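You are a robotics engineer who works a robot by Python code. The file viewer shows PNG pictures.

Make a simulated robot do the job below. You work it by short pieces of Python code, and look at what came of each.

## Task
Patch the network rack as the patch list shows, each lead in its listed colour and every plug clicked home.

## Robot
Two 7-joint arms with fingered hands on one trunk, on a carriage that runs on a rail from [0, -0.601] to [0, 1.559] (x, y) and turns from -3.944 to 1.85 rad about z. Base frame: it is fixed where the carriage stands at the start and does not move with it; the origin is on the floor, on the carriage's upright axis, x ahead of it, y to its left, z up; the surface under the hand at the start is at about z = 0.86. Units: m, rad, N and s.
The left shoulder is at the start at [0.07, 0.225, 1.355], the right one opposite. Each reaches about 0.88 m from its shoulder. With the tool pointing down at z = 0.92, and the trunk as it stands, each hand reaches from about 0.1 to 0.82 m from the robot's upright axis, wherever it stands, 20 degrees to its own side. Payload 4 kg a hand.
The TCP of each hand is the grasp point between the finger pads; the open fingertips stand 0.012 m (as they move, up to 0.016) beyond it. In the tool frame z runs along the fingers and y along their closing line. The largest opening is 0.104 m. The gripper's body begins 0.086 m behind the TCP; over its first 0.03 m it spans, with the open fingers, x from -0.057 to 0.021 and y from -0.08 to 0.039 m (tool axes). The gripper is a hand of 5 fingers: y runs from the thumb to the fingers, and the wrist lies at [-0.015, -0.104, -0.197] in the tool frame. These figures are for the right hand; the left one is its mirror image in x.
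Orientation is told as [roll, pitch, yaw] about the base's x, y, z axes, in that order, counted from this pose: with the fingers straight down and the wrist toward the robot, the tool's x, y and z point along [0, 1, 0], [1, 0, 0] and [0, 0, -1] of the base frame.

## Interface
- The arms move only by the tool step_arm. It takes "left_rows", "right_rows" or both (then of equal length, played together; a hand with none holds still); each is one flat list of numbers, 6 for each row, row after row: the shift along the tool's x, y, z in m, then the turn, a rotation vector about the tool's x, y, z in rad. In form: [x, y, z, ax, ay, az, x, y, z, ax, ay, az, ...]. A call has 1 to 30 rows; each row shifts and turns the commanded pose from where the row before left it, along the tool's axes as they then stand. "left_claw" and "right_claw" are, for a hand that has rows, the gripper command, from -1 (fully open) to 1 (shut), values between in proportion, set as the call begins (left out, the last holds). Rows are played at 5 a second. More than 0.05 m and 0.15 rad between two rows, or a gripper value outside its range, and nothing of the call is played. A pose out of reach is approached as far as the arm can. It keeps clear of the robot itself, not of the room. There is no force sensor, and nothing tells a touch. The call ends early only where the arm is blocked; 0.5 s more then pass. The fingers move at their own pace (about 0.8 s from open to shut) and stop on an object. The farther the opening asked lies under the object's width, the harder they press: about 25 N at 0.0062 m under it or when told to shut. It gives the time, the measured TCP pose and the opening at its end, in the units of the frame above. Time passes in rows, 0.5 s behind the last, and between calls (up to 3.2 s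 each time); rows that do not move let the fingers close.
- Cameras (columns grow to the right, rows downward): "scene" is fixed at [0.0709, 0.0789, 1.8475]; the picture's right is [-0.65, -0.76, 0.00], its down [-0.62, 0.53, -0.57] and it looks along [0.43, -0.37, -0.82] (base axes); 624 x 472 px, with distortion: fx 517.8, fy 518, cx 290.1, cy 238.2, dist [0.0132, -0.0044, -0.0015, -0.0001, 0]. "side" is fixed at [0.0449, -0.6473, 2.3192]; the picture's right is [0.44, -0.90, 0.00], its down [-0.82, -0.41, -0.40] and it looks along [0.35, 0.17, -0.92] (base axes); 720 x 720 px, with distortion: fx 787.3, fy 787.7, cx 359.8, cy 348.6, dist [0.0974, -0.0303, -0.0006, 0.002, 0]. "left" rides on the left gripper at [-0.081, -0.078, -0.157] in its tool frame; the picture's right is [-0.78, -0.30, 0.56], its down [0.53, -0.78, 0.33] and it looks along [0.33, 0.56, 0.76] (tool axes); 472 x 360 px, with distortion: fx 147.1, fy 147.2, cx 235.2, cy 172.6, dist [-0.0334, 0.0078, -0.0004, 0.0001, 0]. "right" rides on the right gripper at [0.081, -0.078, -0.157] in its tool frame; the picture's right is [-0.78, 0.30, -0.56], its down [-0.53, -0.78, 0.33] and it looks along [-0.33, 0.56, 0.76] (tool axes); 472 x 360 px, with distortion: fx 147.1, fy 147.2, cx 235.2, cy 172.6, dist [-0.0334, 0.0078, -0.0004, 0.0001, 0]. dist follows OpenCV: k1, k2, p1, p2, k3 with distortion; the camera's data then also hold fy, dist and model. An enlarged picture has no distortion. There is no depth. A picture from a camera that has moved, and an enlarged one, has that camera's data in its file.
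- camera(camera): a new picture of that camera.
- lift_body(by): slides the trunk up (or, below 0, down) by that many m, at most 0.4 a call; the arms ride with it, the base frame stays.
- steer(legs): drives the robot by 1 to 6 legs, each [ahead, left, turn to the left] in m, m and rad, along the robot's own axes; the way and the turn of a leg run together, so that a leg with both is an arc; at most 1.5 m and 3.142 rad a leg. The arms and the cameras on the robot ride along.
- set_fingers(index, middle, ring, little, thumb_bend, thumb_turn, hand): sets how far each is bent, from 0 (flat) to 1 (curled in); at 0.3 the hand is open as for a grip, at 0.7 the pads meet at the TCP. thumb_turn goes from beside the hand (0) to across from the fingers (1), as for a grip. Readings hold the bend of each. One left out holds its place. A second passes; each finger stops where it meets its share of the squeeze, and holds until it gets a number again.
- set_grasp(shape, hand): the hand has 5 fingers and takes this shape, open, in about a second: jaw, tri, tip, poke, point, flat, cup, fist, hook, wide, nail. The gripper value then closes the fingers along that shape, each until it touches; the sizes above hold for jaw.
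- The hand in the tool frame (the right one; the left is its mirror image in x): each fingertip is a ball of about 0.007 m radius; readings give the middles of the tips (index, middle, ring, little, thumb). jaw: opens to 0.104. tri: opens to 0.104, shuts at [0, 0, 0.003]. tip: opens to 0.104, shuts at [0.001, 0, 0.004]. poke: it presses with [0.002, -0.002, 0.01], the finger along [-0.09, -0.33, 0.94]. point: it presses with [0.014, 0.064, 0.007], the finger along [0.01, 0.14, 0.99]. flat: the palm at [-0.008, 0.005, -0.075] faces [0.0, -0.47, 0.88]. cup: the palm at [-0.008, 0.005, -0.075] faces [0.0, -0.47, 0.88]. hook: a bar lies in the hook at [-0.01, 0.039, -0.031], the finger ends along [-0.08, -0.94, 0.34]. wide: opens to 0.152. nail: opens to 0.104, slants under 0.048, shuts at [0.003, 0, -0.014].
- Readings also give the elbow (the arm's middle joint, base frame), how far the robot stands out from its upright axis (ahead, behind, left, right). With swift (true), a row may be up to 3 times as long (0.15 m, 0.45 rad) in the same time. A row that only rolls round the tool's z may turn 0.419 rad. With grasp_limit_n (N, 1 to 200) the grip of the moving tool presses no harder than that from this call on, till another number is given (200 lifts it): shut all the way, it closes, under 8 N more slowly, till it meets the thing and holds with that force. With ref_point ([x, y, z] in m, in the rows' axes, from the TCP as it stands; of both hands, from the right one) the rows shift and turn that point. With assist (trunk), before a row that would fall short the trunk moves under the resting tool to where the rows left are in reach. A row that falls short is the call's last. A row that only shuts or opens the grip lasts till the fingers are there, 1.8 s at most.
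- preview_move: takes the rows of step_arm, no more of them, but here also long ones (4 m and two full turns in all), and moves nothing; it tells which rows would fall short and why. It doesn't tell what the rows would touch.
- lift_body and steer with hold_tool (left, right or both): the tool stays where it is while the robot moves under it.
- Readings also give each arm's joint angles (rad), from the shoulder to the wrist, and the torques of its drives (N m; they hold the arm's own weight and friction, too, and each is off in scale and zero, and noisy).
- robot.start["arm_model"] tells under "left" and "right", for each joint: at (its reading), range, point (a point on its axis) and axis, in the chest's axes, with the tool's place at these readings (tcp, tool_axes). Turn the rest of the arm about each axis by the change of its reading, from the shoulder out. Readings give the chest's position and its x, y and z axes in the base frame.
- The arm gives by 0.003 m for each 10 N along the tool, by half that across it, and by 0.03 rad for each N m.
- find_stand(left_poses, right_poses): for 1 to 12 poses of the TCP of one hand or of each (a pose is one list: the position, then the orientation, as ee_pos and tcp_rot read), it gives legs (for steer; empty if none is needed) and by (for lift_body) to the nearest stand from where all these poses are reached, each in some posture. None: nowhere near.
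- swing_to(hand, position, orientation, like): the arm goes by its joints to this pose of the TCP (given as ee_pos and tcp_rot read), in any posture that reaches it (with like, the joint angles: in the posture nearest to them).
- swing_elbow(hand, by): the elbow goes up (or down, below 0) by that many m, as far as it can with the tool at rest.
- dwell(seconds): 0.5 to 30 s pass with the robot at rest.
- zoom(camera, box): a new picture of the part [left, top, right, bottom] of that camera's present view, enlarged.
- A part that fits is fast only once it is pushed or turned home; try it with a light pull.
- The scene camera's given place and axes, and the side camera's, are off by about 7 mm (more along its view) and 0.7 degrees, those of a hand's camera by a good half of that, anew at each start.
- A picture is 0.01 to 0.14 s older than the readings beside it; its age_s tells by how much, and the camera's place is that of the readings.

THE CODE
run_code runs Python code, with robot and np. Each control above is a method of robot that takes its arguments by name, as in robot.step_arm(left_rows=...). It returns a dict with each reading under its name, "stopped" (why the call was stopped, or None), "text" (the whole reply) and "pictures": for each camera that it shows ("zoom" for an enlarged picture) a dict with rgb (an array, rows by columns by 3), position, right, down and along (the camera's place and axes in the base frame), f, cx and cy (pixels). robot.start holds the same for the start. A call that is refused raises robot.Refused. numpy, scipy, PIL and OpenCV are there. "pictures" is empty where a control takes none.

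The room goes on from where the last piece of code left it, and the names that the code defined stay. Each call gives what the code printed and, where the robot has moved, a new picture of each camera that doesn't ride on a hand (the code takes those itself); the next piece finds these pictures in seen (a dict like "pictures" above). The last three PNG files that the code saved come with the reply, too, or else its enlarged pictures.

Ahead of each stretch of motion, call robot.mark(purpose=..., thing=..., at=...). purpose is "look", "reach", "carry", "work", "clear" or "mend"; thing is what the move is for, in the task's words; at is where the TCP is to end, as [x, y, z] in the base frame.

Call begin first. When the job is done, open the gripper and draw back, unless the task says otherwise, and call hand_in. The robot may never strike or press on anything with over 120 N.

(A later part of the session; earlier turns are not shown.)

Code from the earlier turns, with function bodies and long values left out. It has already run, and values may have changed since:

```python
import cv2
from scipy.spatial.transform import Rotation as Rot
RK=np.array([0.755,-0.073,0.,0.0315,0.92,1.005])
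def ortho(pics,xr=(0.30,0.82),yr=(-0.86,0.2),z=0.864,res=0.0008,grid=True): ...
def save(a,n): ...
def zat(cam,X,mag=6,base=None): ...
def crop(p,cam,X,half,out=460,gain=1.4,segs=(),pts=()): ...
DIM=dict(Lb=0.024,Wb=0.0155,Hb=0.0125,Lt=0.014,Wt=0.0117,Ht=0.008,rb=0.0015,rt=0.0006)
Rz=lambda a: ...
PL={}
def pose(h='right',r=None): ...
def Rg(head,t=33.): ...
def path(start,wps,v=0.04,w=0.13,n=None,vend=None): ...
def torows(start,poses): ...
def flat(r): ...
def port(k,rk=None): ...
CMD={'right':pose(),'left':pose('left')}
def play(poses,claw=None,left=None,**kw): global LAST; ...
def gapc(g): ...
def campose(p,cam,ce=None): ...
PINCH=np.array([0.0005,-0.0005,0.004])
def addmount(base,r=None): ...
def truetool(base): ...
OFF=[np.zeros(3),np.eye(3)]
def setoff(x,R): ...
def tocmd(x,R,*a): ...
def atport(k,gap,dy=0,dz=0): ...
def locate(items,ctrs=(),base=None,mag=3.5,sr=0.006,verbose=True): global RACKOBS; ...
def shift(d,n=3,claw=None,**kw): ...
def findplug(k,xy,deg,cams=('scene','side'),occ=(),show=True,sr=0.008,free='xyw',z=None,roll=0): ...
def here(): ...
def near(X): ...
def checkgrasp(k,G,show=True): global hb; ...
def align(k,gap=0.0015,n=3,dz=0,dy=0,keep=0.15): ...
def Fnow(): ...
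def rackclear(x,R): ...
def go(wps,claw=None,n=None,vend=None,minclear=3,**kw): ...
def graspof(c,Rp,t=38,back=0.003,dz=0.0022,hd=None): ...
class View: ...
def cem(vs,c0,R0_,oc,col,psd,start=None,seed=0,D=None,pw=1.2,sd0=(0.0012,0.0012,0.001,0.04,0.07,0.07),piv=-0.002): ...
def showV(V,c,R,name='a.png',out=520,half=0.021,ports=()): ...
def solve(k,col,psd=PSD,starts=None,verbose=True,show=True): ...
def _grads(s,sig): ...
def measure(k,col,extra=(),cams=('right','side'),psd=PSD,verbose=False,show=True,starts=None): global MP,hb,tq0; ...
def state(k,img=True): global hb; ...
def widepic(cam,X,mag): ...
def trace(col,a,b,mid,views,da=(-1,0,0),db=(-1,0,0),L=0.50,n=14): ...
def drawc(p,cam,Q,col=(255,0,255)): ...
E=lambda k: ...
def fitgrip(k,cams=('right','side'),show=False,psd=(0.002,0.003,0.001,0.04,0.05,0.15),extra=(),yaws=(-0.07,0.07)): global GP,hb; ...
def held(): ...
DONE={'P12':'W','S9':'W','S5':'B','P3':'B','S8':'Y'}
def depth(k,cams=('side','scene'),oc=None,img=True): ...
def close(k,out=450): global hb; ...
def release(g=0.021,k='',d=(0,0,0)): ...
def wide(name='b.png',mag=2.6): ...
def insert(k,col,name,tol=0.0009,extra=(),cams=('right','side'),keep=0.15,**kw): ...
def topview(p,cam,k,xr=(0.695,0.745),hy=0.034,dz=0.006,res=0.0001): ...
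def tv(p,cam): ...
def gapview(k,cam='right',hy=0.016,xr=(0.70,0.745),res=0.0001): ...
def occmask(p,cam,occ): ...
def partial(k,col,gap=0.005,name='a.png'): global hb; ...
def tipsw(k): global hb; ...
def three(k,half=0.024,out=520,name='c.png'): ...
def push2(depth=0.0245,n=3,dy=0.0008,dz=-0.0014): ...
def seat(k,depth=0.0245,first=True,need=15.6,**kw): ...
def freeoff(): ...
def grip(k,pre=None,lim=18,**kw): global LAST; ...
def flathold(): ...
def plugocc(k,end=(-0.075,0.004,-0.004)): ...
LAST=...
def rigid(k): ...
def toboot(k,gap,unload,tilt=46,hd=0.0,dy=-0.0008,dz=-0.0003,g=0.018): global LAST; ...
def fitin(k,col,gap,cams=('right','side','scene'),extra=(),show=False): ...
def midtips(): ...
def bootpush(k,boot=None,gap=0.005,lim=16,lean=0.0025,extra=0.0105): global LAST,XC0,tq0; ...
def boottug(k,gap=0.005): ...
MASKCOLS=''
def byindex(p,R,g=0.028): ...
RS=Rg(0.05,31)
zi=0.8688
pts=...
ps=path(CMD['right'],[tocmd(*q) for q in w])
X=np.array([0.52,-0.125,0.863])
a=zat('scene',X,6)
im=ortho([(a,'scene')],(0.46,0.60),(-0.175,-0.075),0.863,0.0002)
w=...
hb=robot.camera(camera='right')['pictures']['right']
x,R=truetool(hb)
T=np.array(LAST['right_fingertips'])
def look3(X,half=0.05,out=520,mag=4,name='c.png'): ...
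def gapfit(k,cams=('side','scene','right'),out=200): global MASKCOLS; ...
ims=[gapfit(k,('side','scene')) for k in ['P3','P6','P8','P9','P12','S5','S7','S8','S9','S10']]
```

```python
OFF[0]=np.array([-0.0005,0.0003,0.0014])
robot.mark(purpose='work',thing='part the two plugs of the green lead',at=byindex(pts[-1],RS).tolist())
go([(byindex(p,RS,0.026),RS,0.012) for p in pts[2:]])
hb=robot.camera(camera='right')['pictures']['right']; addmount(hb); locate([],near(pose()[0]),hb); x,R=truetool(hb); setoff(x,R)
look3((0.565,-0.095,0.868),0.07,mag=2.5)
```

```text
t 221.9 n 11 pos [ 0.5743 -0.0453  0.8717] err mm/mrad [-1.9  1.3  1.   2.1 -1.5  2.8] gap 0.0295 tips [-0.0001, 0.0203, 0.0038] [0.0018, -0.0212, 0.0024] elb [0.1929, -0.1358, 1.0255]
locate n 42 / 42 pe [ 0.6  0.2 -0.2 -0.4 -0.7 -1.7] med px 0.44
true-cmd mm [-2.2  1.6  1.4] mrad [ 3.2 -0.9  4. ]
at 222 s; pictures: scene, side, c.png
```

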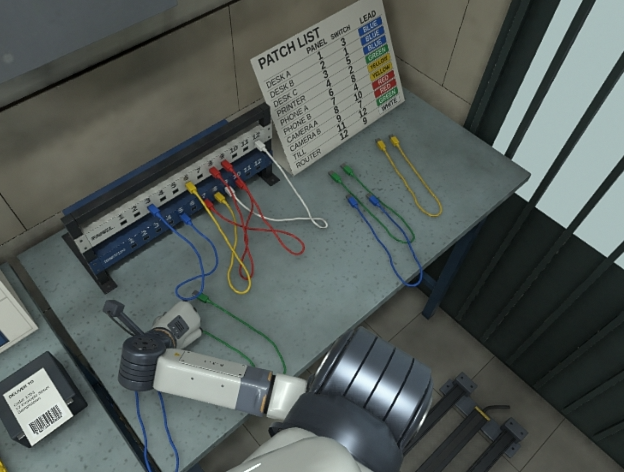

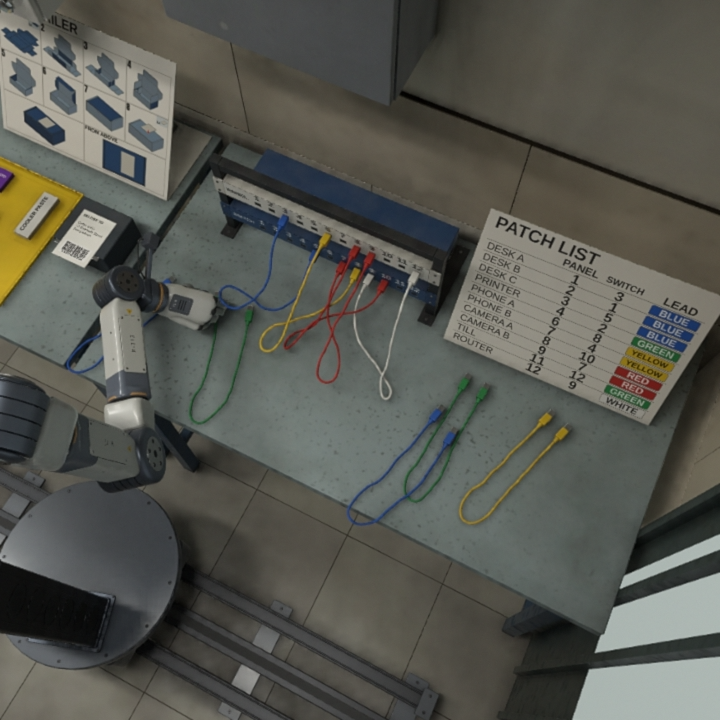

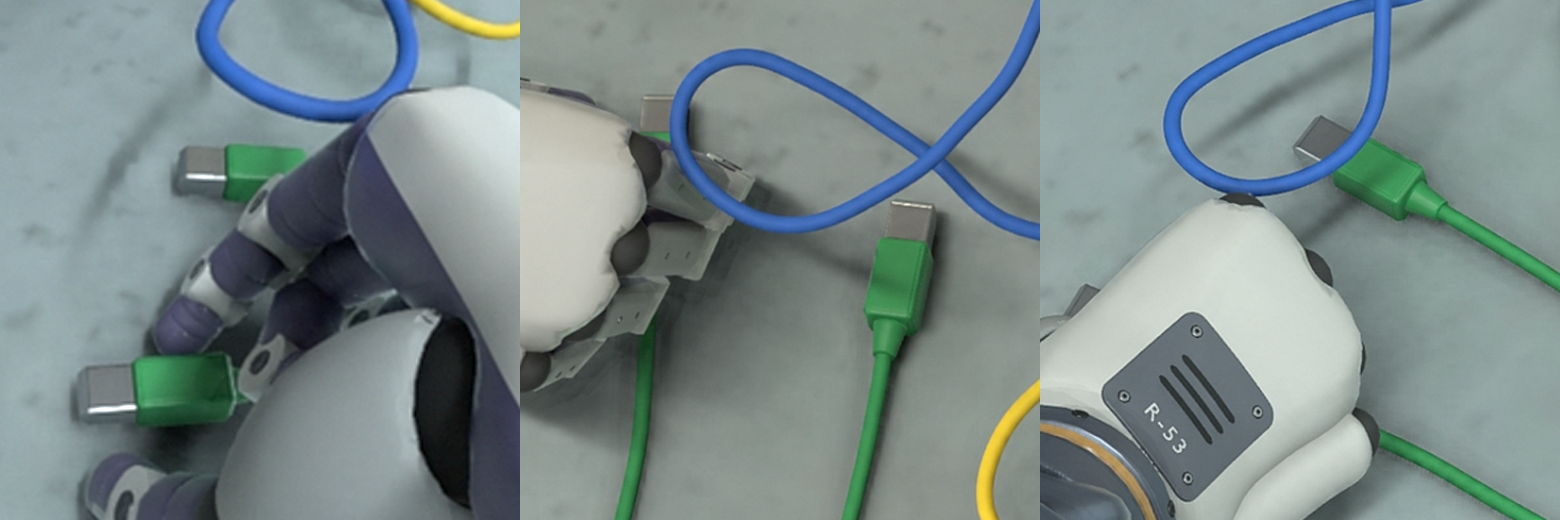

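```python
findplug('G2',(0.568,-0.128),22,cams=('side',),sr=0.007)
G,RG=graspof(*PL['G2'],t=39,back=0.006,hd=np.radians(18))
x,R=here(); robot.mark(purpose='reach',thing='green lead on the left, first plug',at=G.tolist())
OFF[0]=np.array([0.0005,0.0025,0.0005])
w=[(x+[-0.003,-0.003,0.016],R,0.014),(np.array([0.556,-0.10,0.895]),Rg(0.2,35),0.03),(G+[-0.005,-0.004,0.02],RG,0.02),(G+[0,0,0.001],RG,0.008)]
go(w,claw=gapc(0.025))
checkgrasp('G2',G); wide()
```

```text
G2 score 0.82 [ 0.5732 -0.1265  0.8658] rpy [ 0.   0.  19.1] [81] 0.044
t 224.2 n 9 pos [ 0.5633 -0.1302  0.8731] err mm/mrad [-1.2  2.2  1.8 -0.2 -0.2 -0.3] gap 0.0269 tips [-0.0001, 0.0194, 0.0041] [0.0015, -0.0199, 0.0032] elb [0.1389, -0.2503, 1.0528]
locate n 35 / 35 pe [-0.1  0.8  0.1 -0.2 -0.8  0. ] med px 0.49
true-cmd mm [-0.7  1.1  0.2] mrad [-0.2  0.4 -1.1]
true-target mm [-1.2 -1.4  0.7]
at 224 s; pictures: scene, side, p.png, a.png, b.png
```

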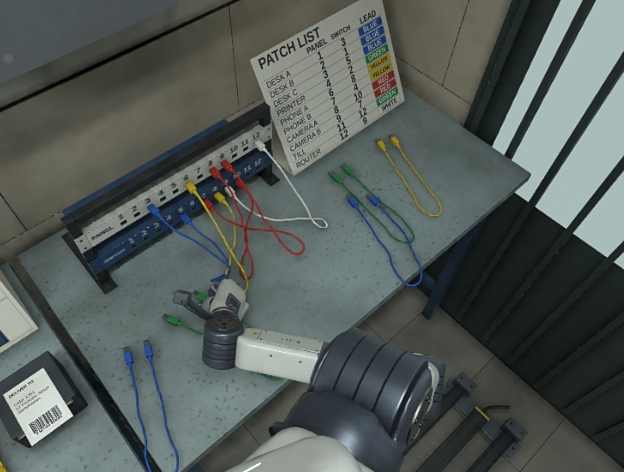

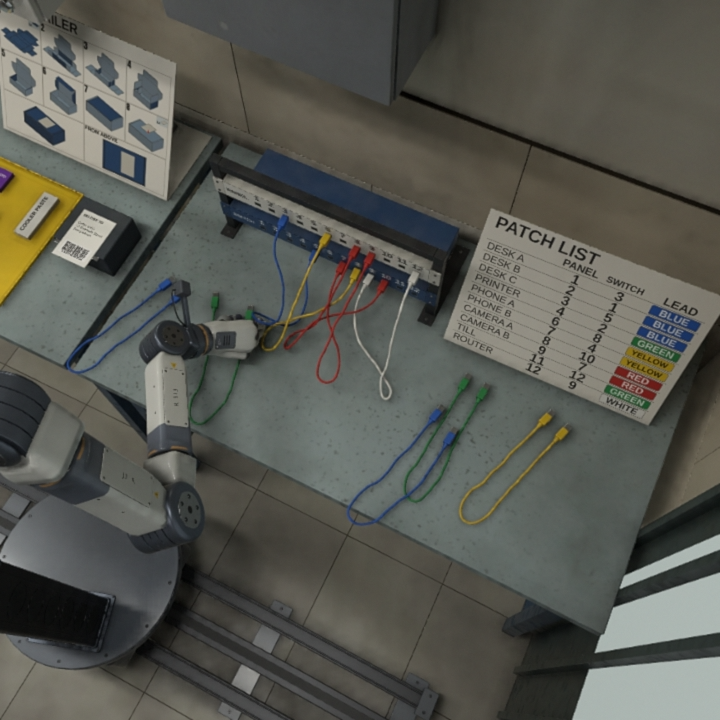

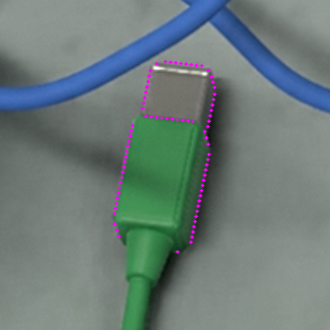

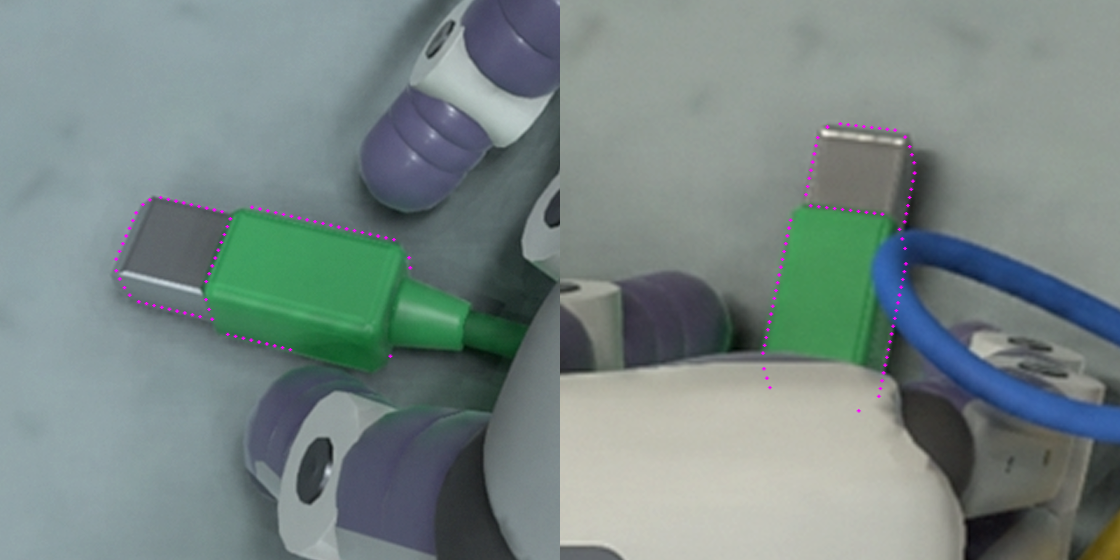

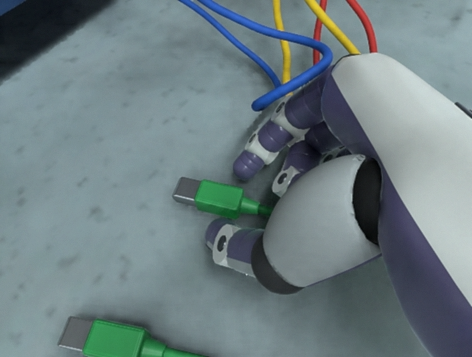

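```python
MASKCOLS='B'
grip('G2',pre=(0.0012,0.0016,-0.0008),lim=18,show=True)
assert held(); flathold(); freeoff()
tg=atport('S2',0.007); x,R=here(); print(tg[0])
robot.mark(purpose='carry',thing='green lead, plug to switch port 2',at=tg[0].tolist())
w=[(x+[0,0.004,0.016],R,0.015),(np.array([0.575,-0.09,0.915]),Rg(0.15,39),0.03),(np.array([0.625,-0.078,0.935]),tg[1],0.03),(np.array([0.672,-0.084,0.936]),tg[1],0.03),(tg[0]+[-0.010,0.003,0.001],tg[1],0.02),tg+(0.012,)]
go(w)
measure('S2','G'); wide()
```

```text
t 224.9 n 1 pos [ 0.5635 -0.1278  0.8728] err mm/mrad [-2.2  3.   2.3  0.5 -2.1  1.7] gap 0.0244 tips [-0.0001, 0.0194, 0.0041] [0.0014, -0.0192, 0.0035] elb [0.1396, -0.2504, 1.052]
t 225.7 n 1 pos [ 0.5652 -0.1289  0.8718] err mm/mrad [-0.5  1.9  1.3  0.5 -2.1  1.7] gap 0.0115 tips [0.0014, 0.0128, 0.0046] [0.0008, -0.0129, 0.0028] elb [0.1416, -0.2497, 1.0518]
settled 0.0091 [0.0038, 0.0106, 0.0039] [0.0022, -0.012, 0.0032]
locate n 38 / 38 pe [-0.7  0.7  0.6  0.4 -0.1  0.1] med px 0.49
grip score 2.45 plug [ 0.5733 -0.1252  0.8664] rpy [ 1.4  1.  19.6] in tool [ 0.0036 -0.0008  0.0086] yaw vs hand 1.8
[ 0.6981 -0.1066  0.9332]
t 228.9 n 10 pos [ 0.697  -0.1053  0.9321] err mm/mrad [-0.3  2.8 -1.1  0.2 -0.2  5.8] gap 0.0032 tips [-0.0005, 0.0123, 0.0048] [0.0002, -0.0112, 0.0041] elb [0.2775, -0.1346, 1.0507]
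locate n 54 / 54 pe [ 0.7 -0.4  0.3 -2.3 -0.1 -0.2] med px 0.19
true-cmd mm [-0.2  1.6 -0.7] mrad [-1.4 -0.8  5. ]
  score 2.952 nose [-8.16  1.11 -4.32] rpy [-1.1  3.1  3.2] slip [-0.1 -0.5 -2.1] [-1.   3.   3.2]
  score 2.952 nose [-8.16  1.11 -4.32] rpy [-1.1  3.1  3.2] slip [-0.1 -0.5 -2.1] [-1.   3.   3.2]
  score 2.951 nose [-8.16  1.11 -4.33] rpy [-1.1  3.1  3.2] slip [-0.1 -0.5 -2.1] [-1.   3.   3.2]
  score 2.951 nose [-8.16  1.11 -4.33] rpy [-1.1  3.1  3.2] slip [-0.1 -0.5 -2.1] [-1.   3.   3.2]
at 229 s; pictures: scene, side, g.png, a.png, b.png
```

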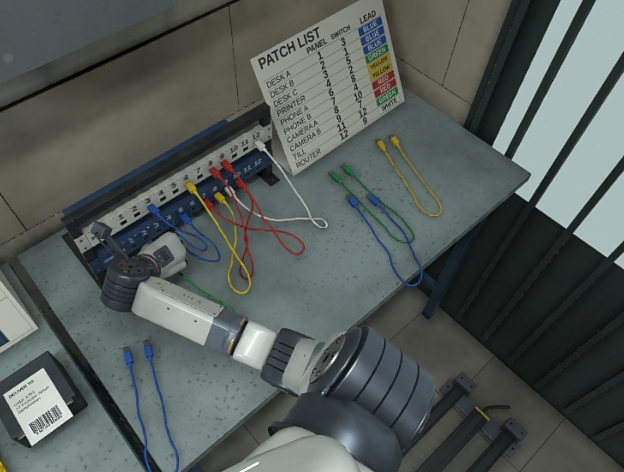

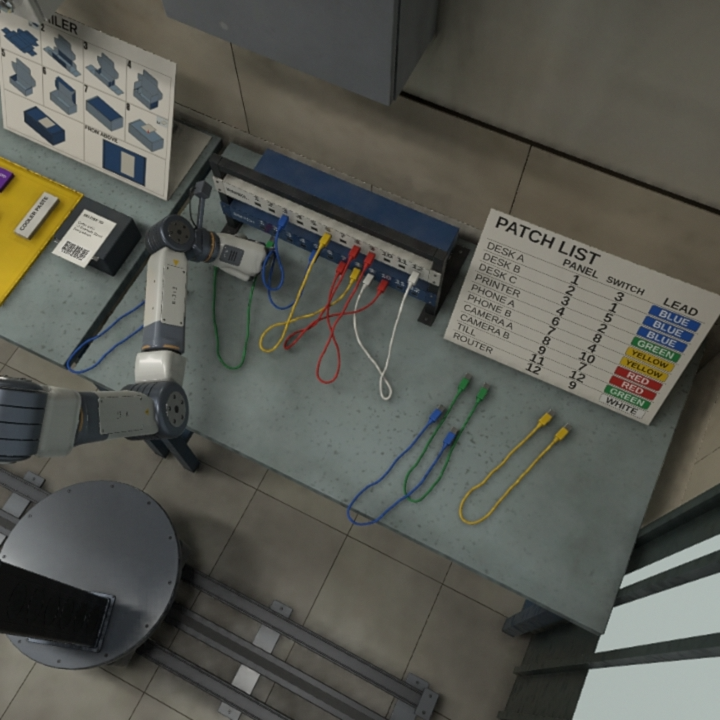

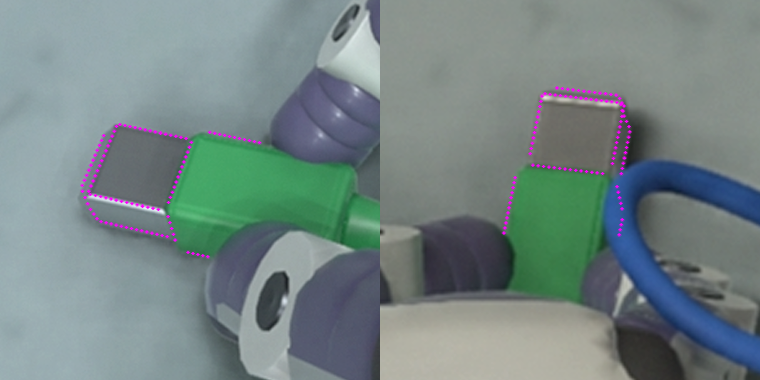

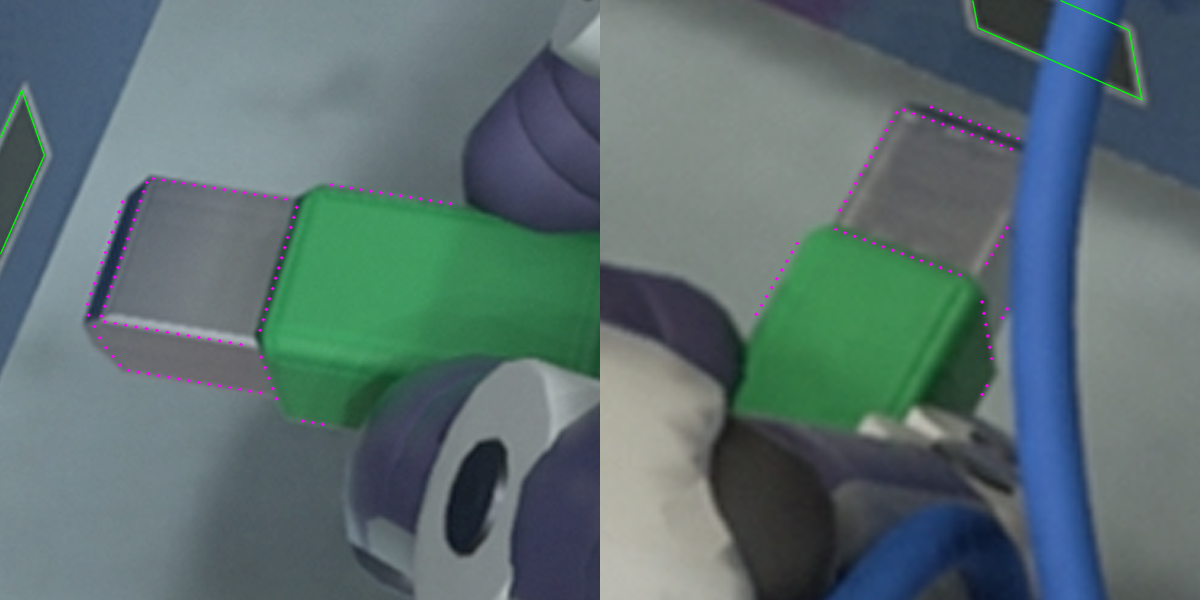

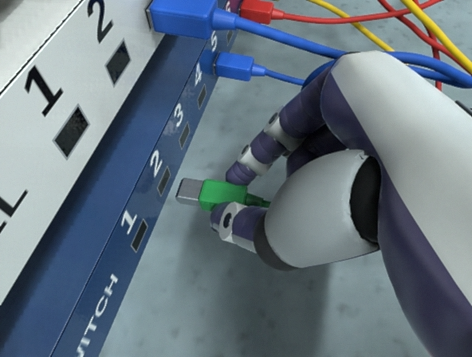

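```python
insert('S2','G','green',dy=0.0018,dz=-0.0016)
three('S2');
```

```text
t 230.0 n 3 pos [ 0.7036 -0.1056  0.9367] err mm/mrad [ 0.1  2.1  0.7 -0.7  1.6  1.1] gap 0.0032 tips [0.0017, 0.0127, 0.0057] [0.0002, -0.0112, 0.0041] elb [0.2814, -0.127, 1.0489]
locate n 56 / 56 pe [ 0.1  0.8 -0.5  0.2 -0.2 -1.4] med px 0.21
true-cmd mm [-0.   2.1 -0.5] mrad [1.1 1.3 1.2]
  score 2.962 nose [-0.81  1.8   0.26] rpy [-1.7 -0.2  3.4] slip [ 0.6 -0.1 -0.3] [-1.7 -0.9  3.1]
  score 2.957 nose [-0.82  1.8   0.28] rpy [-1.8 -0.2  3.4] slip [ 0.6 -0.1 -0.2] [-1.7 -0.8  3.1]
Traceback (most recent call last):
  File "code141", line 1, in <module>
    insert('S2','G','green',dy=0.0018,dz=-0.0016)
    ~~~~~~^^^^^^^^^^^^^^^^^^^^^^^^^^^^^^^^^^^^^^^
  File "code69", line 7, in insert
    if np.abs(e[1:]).max()>tol*1.6 or MP['sc']<1.5 or e[0]>0.001: showV(MP['V'],MP['c'],MP['Rp'],ports=[k],out=420); raise RuntimeError('off')
                                                                                                                     ^^^^^^^^^^^^^^^^^^^^^^^^^
RuntimeError: off
at 230 s; pictures: scene, side, a.png
```

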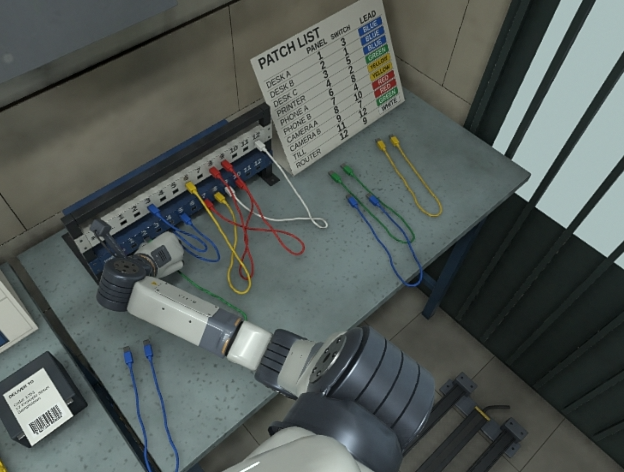

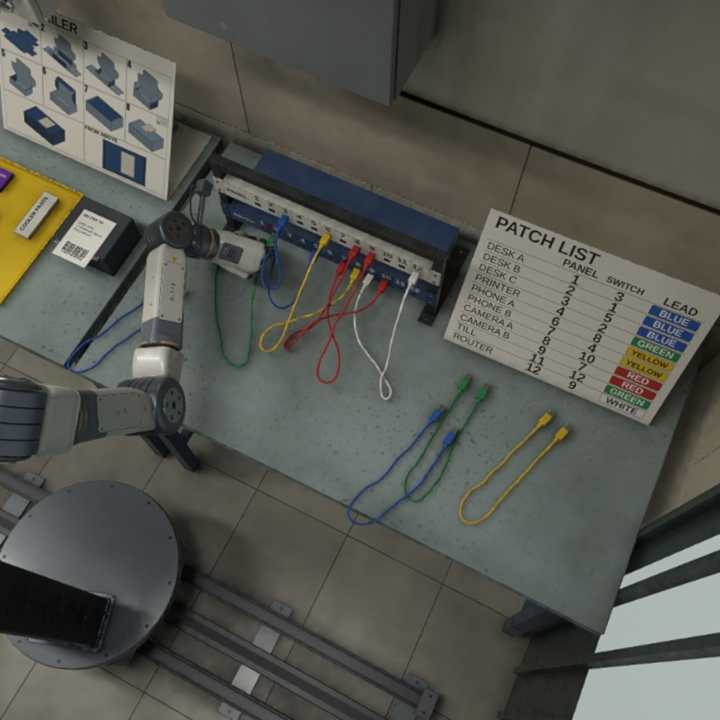

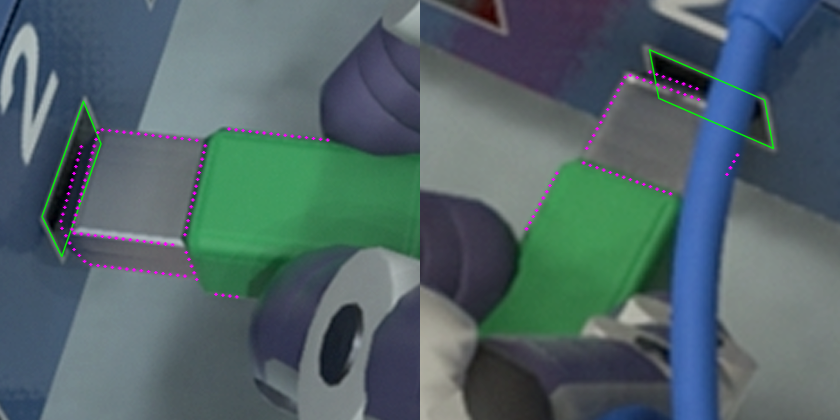

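```python
def insert(k,col,name,tol=0.0009,extra=(),cams=('right','side'),keep=0.15,n=3,gap=0.0015,**kw):
    tg=align(k,gap=gap,keep=keep)
    robot.mark(purpose='work',thing='plug %s lead into %s port %s'%(name,'panel' if k[0]=='P' else 'switch',k[1:]),at=(tg[0]+[0.015,0,0]).tolist())
    go([tg+(0.005,)],n=n,minclear=0)
    e=measure(k,col,extra=extra,cams=cams,starts=[(0,0,0,0,0,0),(0,0,0,0,-0.05,0.03)],show=False)
    if np.abs(e[1:]).max()>tol*1.6 or MP['sc']<1.5 or e[0]>0.001: showV(MP['V'],MP['c'],MP['Rp'],ports=[k],out=420); raise RuntimeError('off')
    seat(k,**kw); DONE[k]=col
insert('S2','G','green',n=2,gap=0.001,keep=0.0,dy=0.0022,dz=-0.0016)
three('S2');
```

```text
t 230.7 n 2 pos [ 0.7019 -0.1058  0.9366] err mm/mrad [-1.5  1.9  0.7  1.9  5.2  5.3] gap 0.0032 tips [0.0017, 0.0127, 0.0057] [0.0002, -0.0112, 0.0041] elb [0.2894, -0.1243, 1.0539]
locate n 48 / 48 pe [-1.7  0.8  0.6 -0.9 -0.8 -0.6] med px 0.22
true-cmd mm [-0.6  2.4 -0.5] mrad [1.3 3.8 4.7]
  score 2.981 nose [-1.67  0.57  0.09] rpy [ 0.1 -0.2  0.7] slip [-0.1 -0.  -0. ] [ 0.1 -0.4  0.5]
  score 2.981 nose [-1.67  0.57  0.08] rpy [ 0.1 -0.2  0.6] slip [-0.1 -0.  -0. ] [ 0.1 -0.3  0.4]
t 231.8 n 3 pos [ 0.7109 -0.1058  0.9375] err mm/mrad [-2.1  2.3  1.7 -0.9  6.6  5.3] gap 0.0032 tips [0.0004, 0.0124, 0.0045] [-0.0019, -0.0112, 0.0033] elb [0.2949, -0.1204, 1.0587]
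F [ 5.9  0.6 -1.5]
entered [6.3 0.1 1.4]
index-port [-26.3 -12.4   4.5] thumb-port [-25.6  11.3   5. ] mid [-25.9  -0.6   4.7] F [ 5.9  0.6 -1.5]
t 233.0 n 3 pos [ 0.7228 -0.1054  0.9363] err mm/mrad [-6.7  0.5  2.1 -0.7  8.6  2.4] gap 0.0023 tips [-0.0004, 0.0125, 0.0051] [-0.0045, -0.0098, 0.0028] elb [0.3103, -0.1126, 1.0645]
F [17.7  1.6 -5.2]
pressed [18.1 -0.   0.9]
index-port [-14.8 -12.2   3.2] thumb-port [-16.2  10.6   3.4] mid [-15.5  -0.8   3.3] F [17.7  1.6 -5.2]
t 234.0 n 2 pos [ 0.7193 -0.1067  0.9359] err mm/mrad [ 3.9  1.4  0.1  0.1 -0.6  7. ] gap 0.0022 tips [0.002, 0.0112, 0.0052] [-0.0016, -0.0108, 0.0031] elb [0.3019, -0.1143, 1.0608]
F [-7.6 -0.5  1.1]
pulled [14.2  0.6  0.9]
at 234 s; pictures: scene, side, s.png, c.png
```

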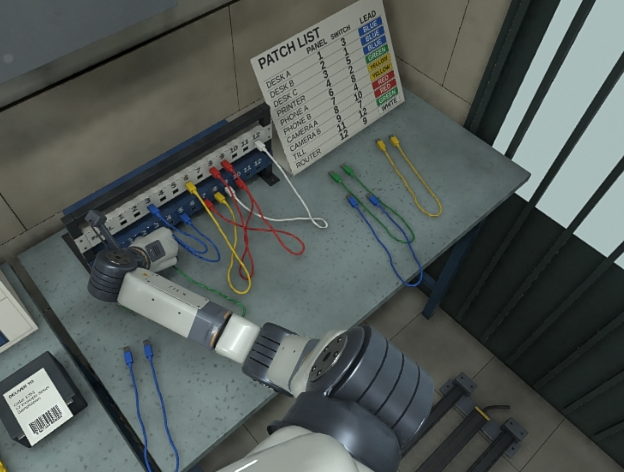

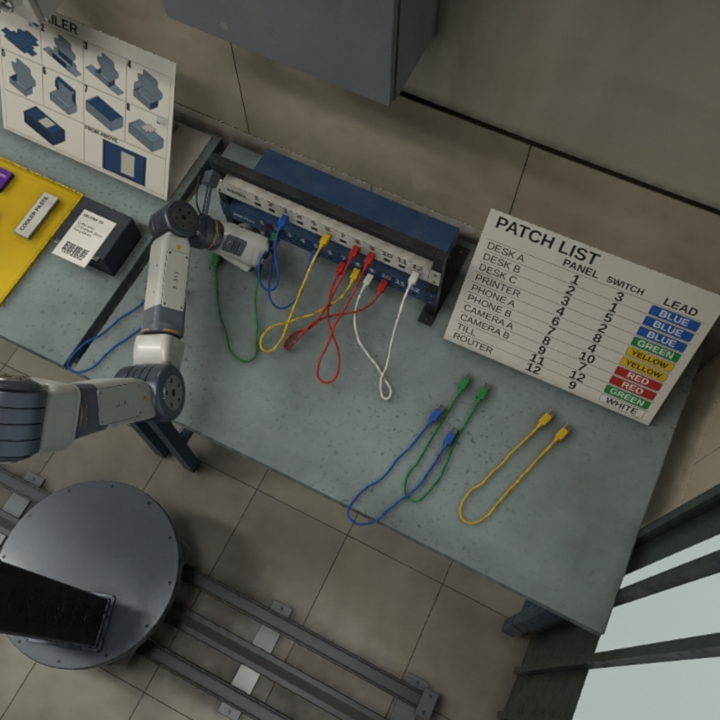

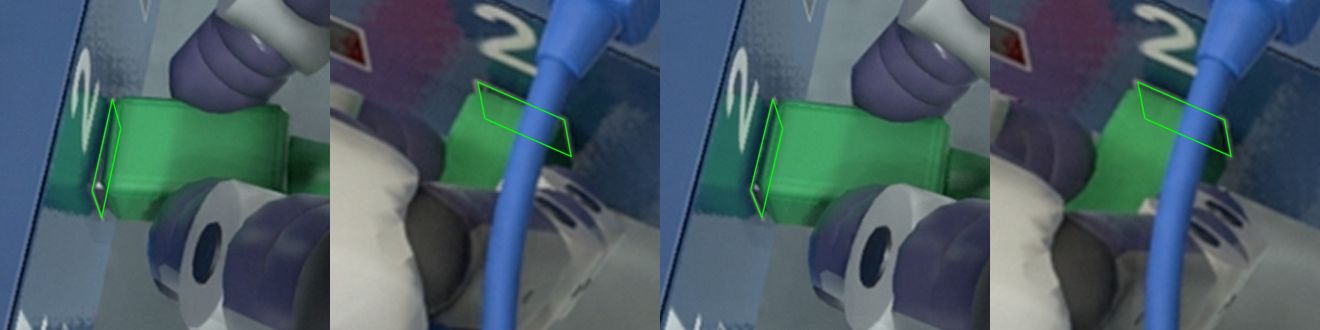

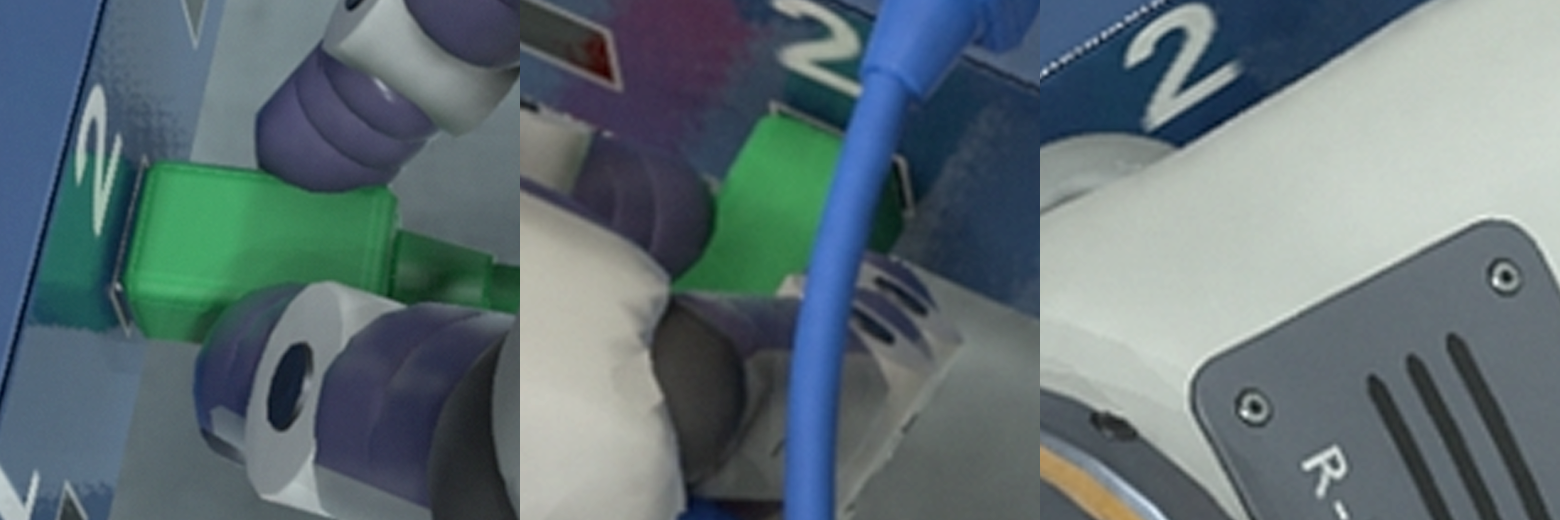

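```python
MASKCOLS=''
a=findplug('B6',(0.519,-0.596),-5,show=False,sr=0.005); b=findplug('B5',(0.550,-0.554),-13,show=False,sr=0.005)
save(np.vstack([a,b]),'p.png')
xr,yr=(0.36,0.58),(-0.65,-0.51); X=np.array([0.47,-0.58,0.863]); ims=[]
for cam in ['side','scene']:
    im=ortho([(zat(cam,X,4),cam)],xr,yr,0.8623,0.00025); ims.append(im)
save(np.hstack(ims),'c.png')
p=zat('side',X,4); im=ortho([(p,'side')],xr,yr,0.8623,0.00025,grid=False).astype(int)
for xx in np.arange(0.42,0.55,0.015):
    row=im[int((xr[1]-xx)/0.00025)]; ys=yr[1]-np.arange(len(row))*0.00025; out=[]
    for nm,m in[('G',(row[:,1]>row[:,0]+25)&(row[:,1]>row[:,2]+15)),('B',row[:,2]>row[:,1]+25)]:
        lab,n=__import__('scipy.ndimage').ndimage.label(m); out+=[(nm,round(float(ys[lab==i].mean()),4),round(float((lab==i).sum()*0.25),1)) for i in range(1,n+1) if (lab==i).sum()>6]
    print(round(xx,3),sorted(out,key=lambda o:-o[1]))
```

```text
B6 score 0.85 [ 0.5182 -0.597   0.8658] rpy [ 0.   0.  -4.9] [82, 66] 0.069
B5 score 0.84 [ 0.5487 -0.5546  0.8658] rpy [  0.    0.  -12.7] [81, 81] 0.062
0.42 [('B', -0.5219, 4.5), ('G', -0.5554, 4.5), ('B', -0.5848, 4.8), ('G', -0.6064, 4.5)]
0.435 [('B', -0.5242, 4.8), ('G', -0.5584, 5.0), ('B', -0.5869, 4.5), ('G', -0.6101, 4.5)]
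0.45 [('B', -0.5291, 4.5), ('G', -0.5621, 4.5), ('B', -0.589, 4.2), ('G', -0.6119, 4.5)]
0.465 [('B', -0.5349, 4.5), ('G', -0.5633, 4.8), ('B', -0.5914, 4.5), ('G', -0.6116, 4.5)]
0.48 [('B', -0.5391, 4.5), ('G', -0.5648, 4.8), ('B', -0.5933, 4.2), ('G', -0.611, 4.8)]
0.495 [('B', -0.5424, 4.5), ('G', -0.5649, 4.5), ('B', -0.5946, 4.5), ('G', -0.6096, 4.5)]
0.51 [('B', -0.5454, 4.5), ('G', -0.5669, 4.5), ('B', -0.5959, 14.0), ('G', -0.61, 4.2)]
0.525 [('B', -0.5486, 4.5), ('G', -0.5682, 4.2), ('B', -0.597, 14.2), ('G', -0.6105, 4.2)]
0.54 [('B', -0.5521, 13.5), ('G', -0.5704, 4.5), ('G', -0.611, 4.2)]
at 234 s; pictures: p.png, c.png
```

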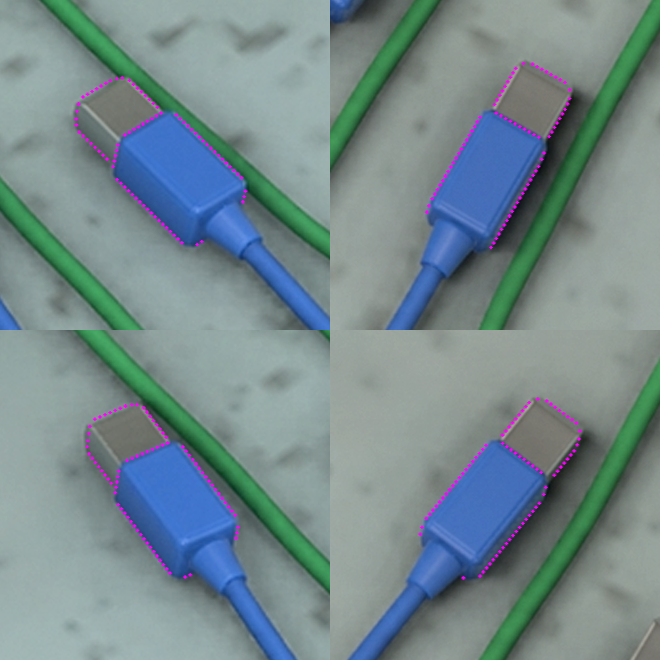

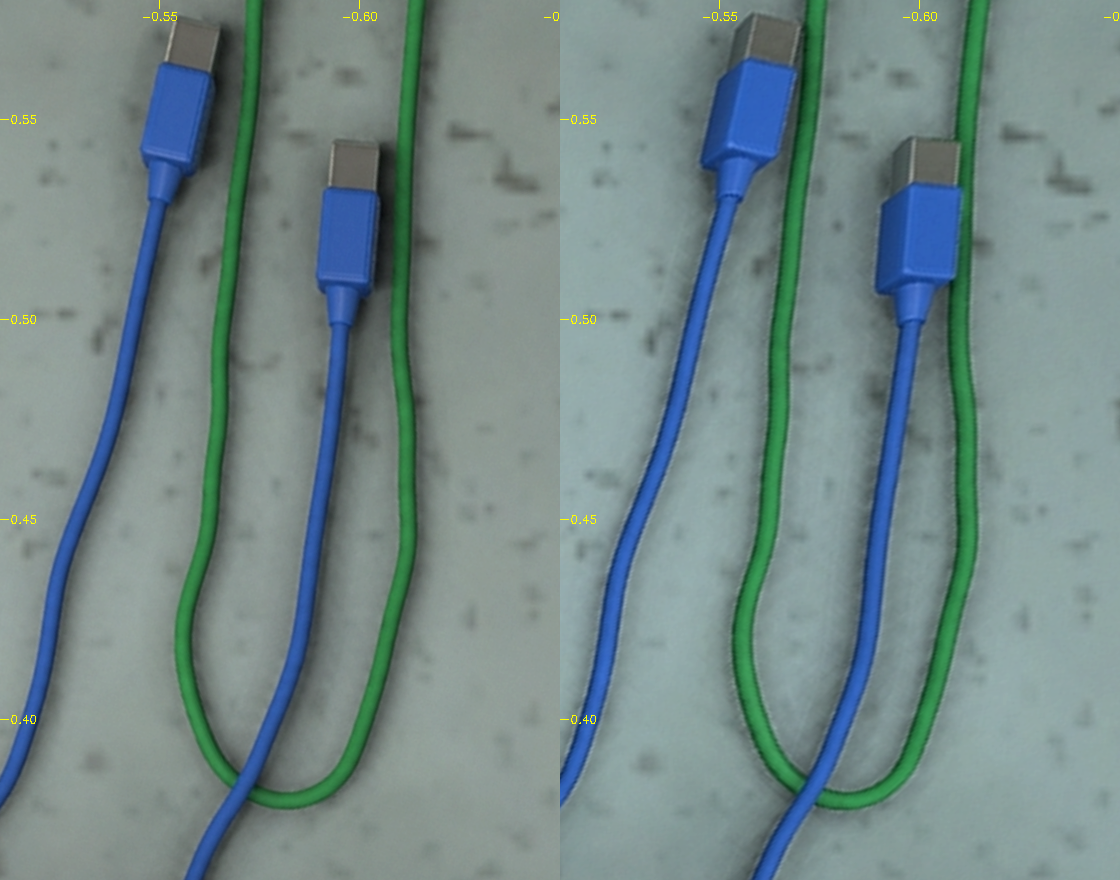

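```python
G,RG=graspof(*PL['B6'],t=38,back=0.006,hd=np.radians(-4))
RS=Rg(np.radians(-4),33); L0=np.array([0.462,-0.5888,0.8692])-RS@PINCH
release(0.02,'in switch port 2',(0.003,0,0))
freeoff(); x,R=here()
robot.mark(purpose='reach',thing='blue lead on the right, first plug',at=G.tolist())
w=[(x+[-0.016,0.008,0.018],R,0.018),(np.array([0.645,-0.085,1.0]),Rg(0,38)),(np.array([0.555,-0.14,1.04]),RS),(np.array([0.47,-0.45,0.99]),RS),(L0+[-0.006,0.004,0.045],RS),(L0+[-0.001,0,0.012],RS,0.018),(L0+[0,0,0.001],RS,0.008)]
ps=path(CMD['right'],[tocmd(*q) for q in w]); print(len(ps),min(rackclear(a+OFF[0],OFF[1]@b) for a,b in ps))
pv=robot.preview_move(right_rows=flat(torows(CMD['right'],ps[:30])))['text']; assert pv.startswith('every row'),pv
play(ps[:4]); play(ps[4:],claw=gapc(0.012))
hb=robot.camera(camera='right')['pictures']['right']; addmount(hb); locate([],near(pose()[0]),hb); x,R=truetool(hb); setoff(x,R)
T=np.array(LAST['right_fingertips']); print('index',x+R@T[0],'thumb',x+R@T[4])
look3((0.485,-0.59,0.866),0.055,mag=3)
```

```text
t 234.8 n 1 pos [ 0.7173 -0.1072  0.9372] err mm/mrad [-1.1  0.9  1.4 -0.1  5.5  6.3] gap 0.0176 tips [-0.0003, 0.0166, 0.0041] [0.0008, -0.0178, 0.0027] elb [0.3019, -0.1143, 1.0608]
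24 (14.1, 8)
t 236.2 n 4 pos [ 0.6516 -0.086   0.9959] err mm/mrad [ 1.3  0.7 -0.4 -1.2  5.9  1.9] gap 0.0206 tips [-0.0003, 0.0166, 0.0041] [0.0008, -0.0178, 0.0027] elb [0.2607, -0.1445, 1.0452]
t 240.7 n 20 pos [ 0.4606 -0.5876  0.8734] err mm/mrad [ 2.   3.   0.1 -1.2 -4.9  6.6] gap 0.0097 tips [0.0012, 0.0131, 0.0033] [-0.0006, -0.0137, 0.0037] elb [0.0867, -0.2901, 1.0843]
locate n 0 / 0 pe [0. 0. 0. 0. 0. 0.] med px None
true-cmd mm [2.7 2.  1.1] mrad [-0.1 -4.   6.2]
index [ 0.4632 -0.6019  0.8723] thumb [ 0.4638 -0.575   0.871 ]
at 241 s; pictures: scene, side, c.png
```

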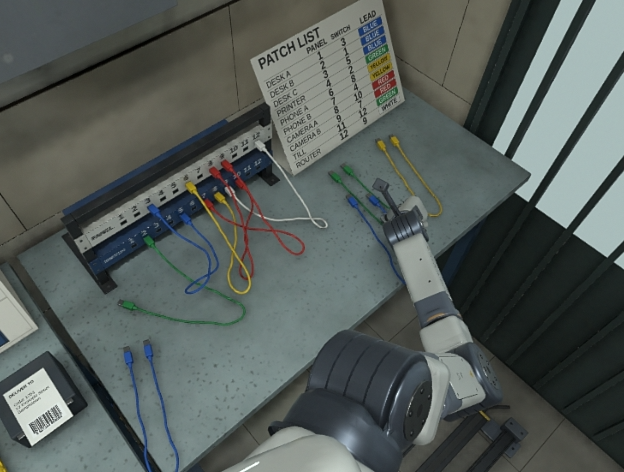

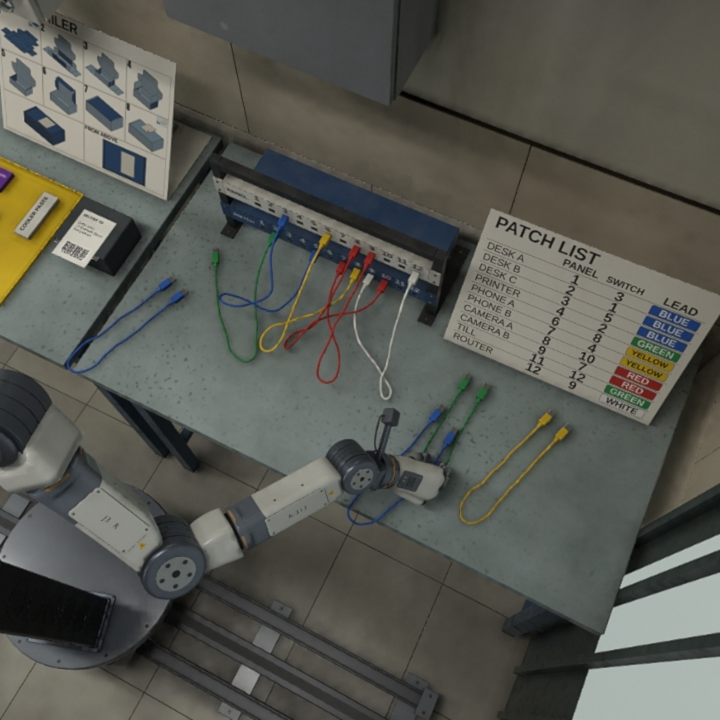

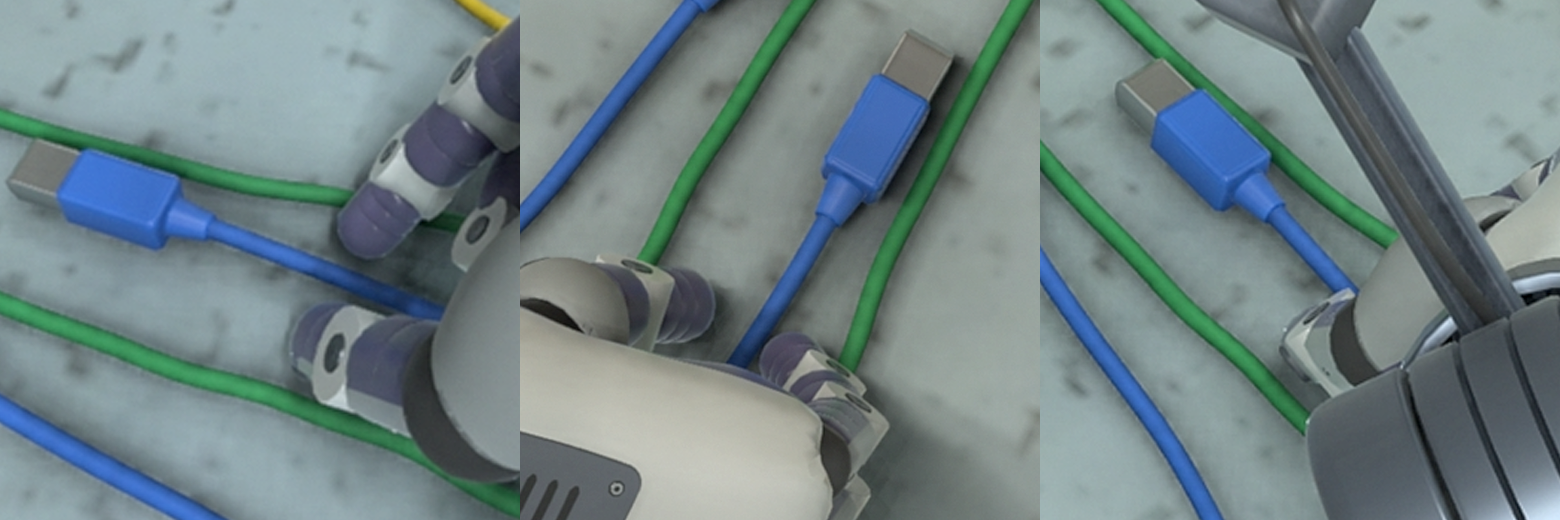

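```python
x,R=here()
w=[(np.array([0.466,-0.5902,0.8684])-RS@PINCH,RS,0.005),(np.array([0.482,-0.5935,0.8680])-RS@PINCH,Rg(np.radians(-4),34),0.011),(np.array([0.497,-0.5960,0.8680])-RS@PINCH,Rg(np.radians(-4),36),0.011),(G+[0,-0.0003,0.0002],RG,0.009)]
go(w,claw=gapc(0.0195))
checkgrasp('B6',G); wide()
```

```text
t 242.3 n 6 pos [ 0.5078 -0.5978  0.8725] err mm/mrad [ 1.2  1.3  2.6 -1.6  2.4  5.8] gap 0.0208 tips [0.0002, 0.0171, 0.0039] [0.0001, -0.0173, 0.0026] elb [0.1307, -0.294, 1.0806]
locate n 0 / 0 pe [0. 0. 0. 0. 0. 0.] med px None
true-cmd mm [2.4 1.3 2.1] mrad [-2.9  0.2  5. ]
true-target mm [-0.3 -1.   1.2]
at 242 s; pictures: scene, side, a.png, b.png
```

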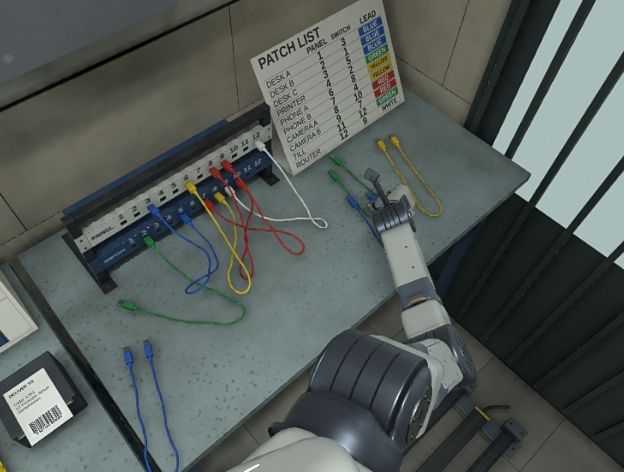

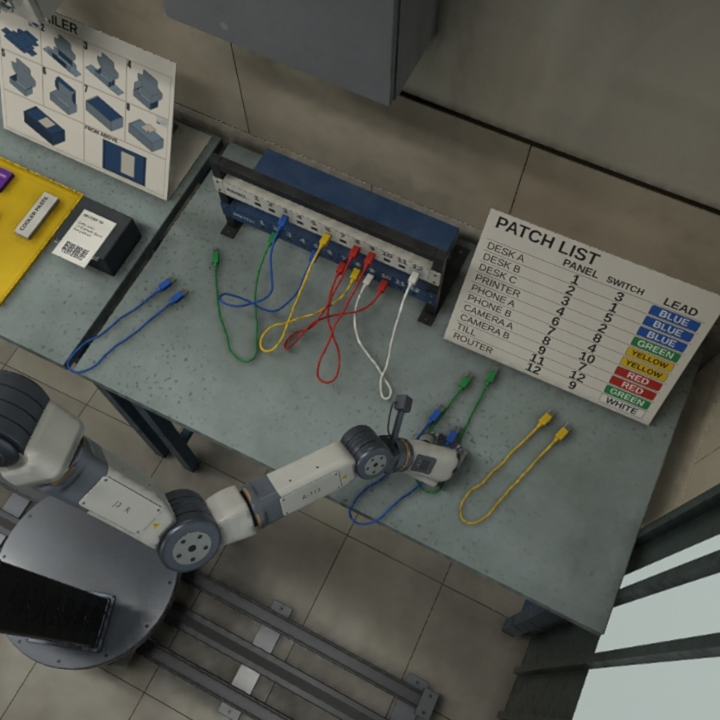

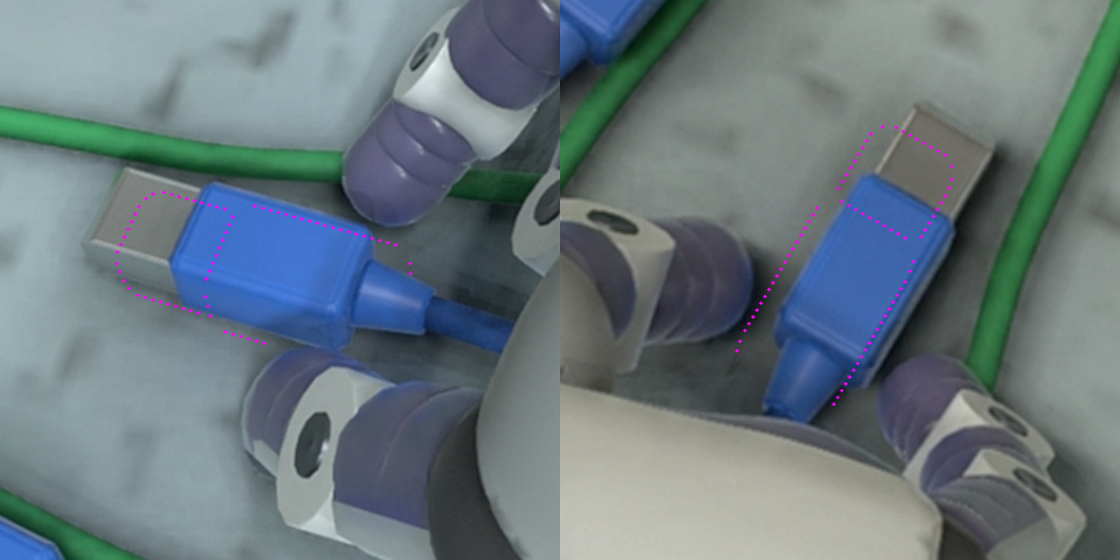

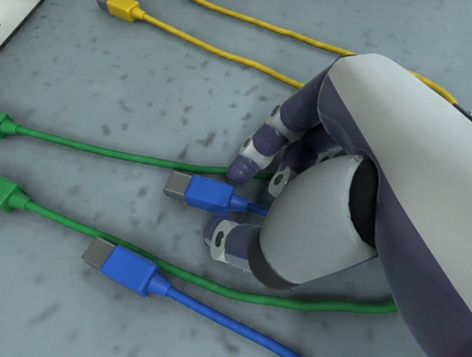

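```python
MASKCOLS='G'
findplug('B6',(0.5227,-0.599),-8,cams=('side','right'),sr=0.003,show=False)
shift([0.0062,-0.0008,0.0014],2)
checkgrasp('B6',graspof(*PL['B6'],t=38,back=0.006,hd=np.radians(-4))[0])
```

```text
B6 score 0.77 [ 0.5233 -0.5991  0.8658] rpy [ 0.   0.  -6.5] [68, 82] 0.084
t 243.2 n 2 pos [ 0.5142 -0.5985  0.8735] err mm/mrad [ 1.4  1.4  2.2 -1.6  2.4  3.8] gap 0.0169 tips [0.0001, 0.0168, 0.0054] [-0.0007, -0.0168, 0.0036] elb [0.1407, -0.2969, 1.0824]
locate n 0 / 0 pe [0. 0. 0. 0. 0. 0.] med px None
true-cmd mm [0.4 1.5 1.8] mrad [-2.5  4.2  3.9]
true-target mm [-1.3  0.3  2.2]
at 243 s; pictures: scene, side, a.png
```

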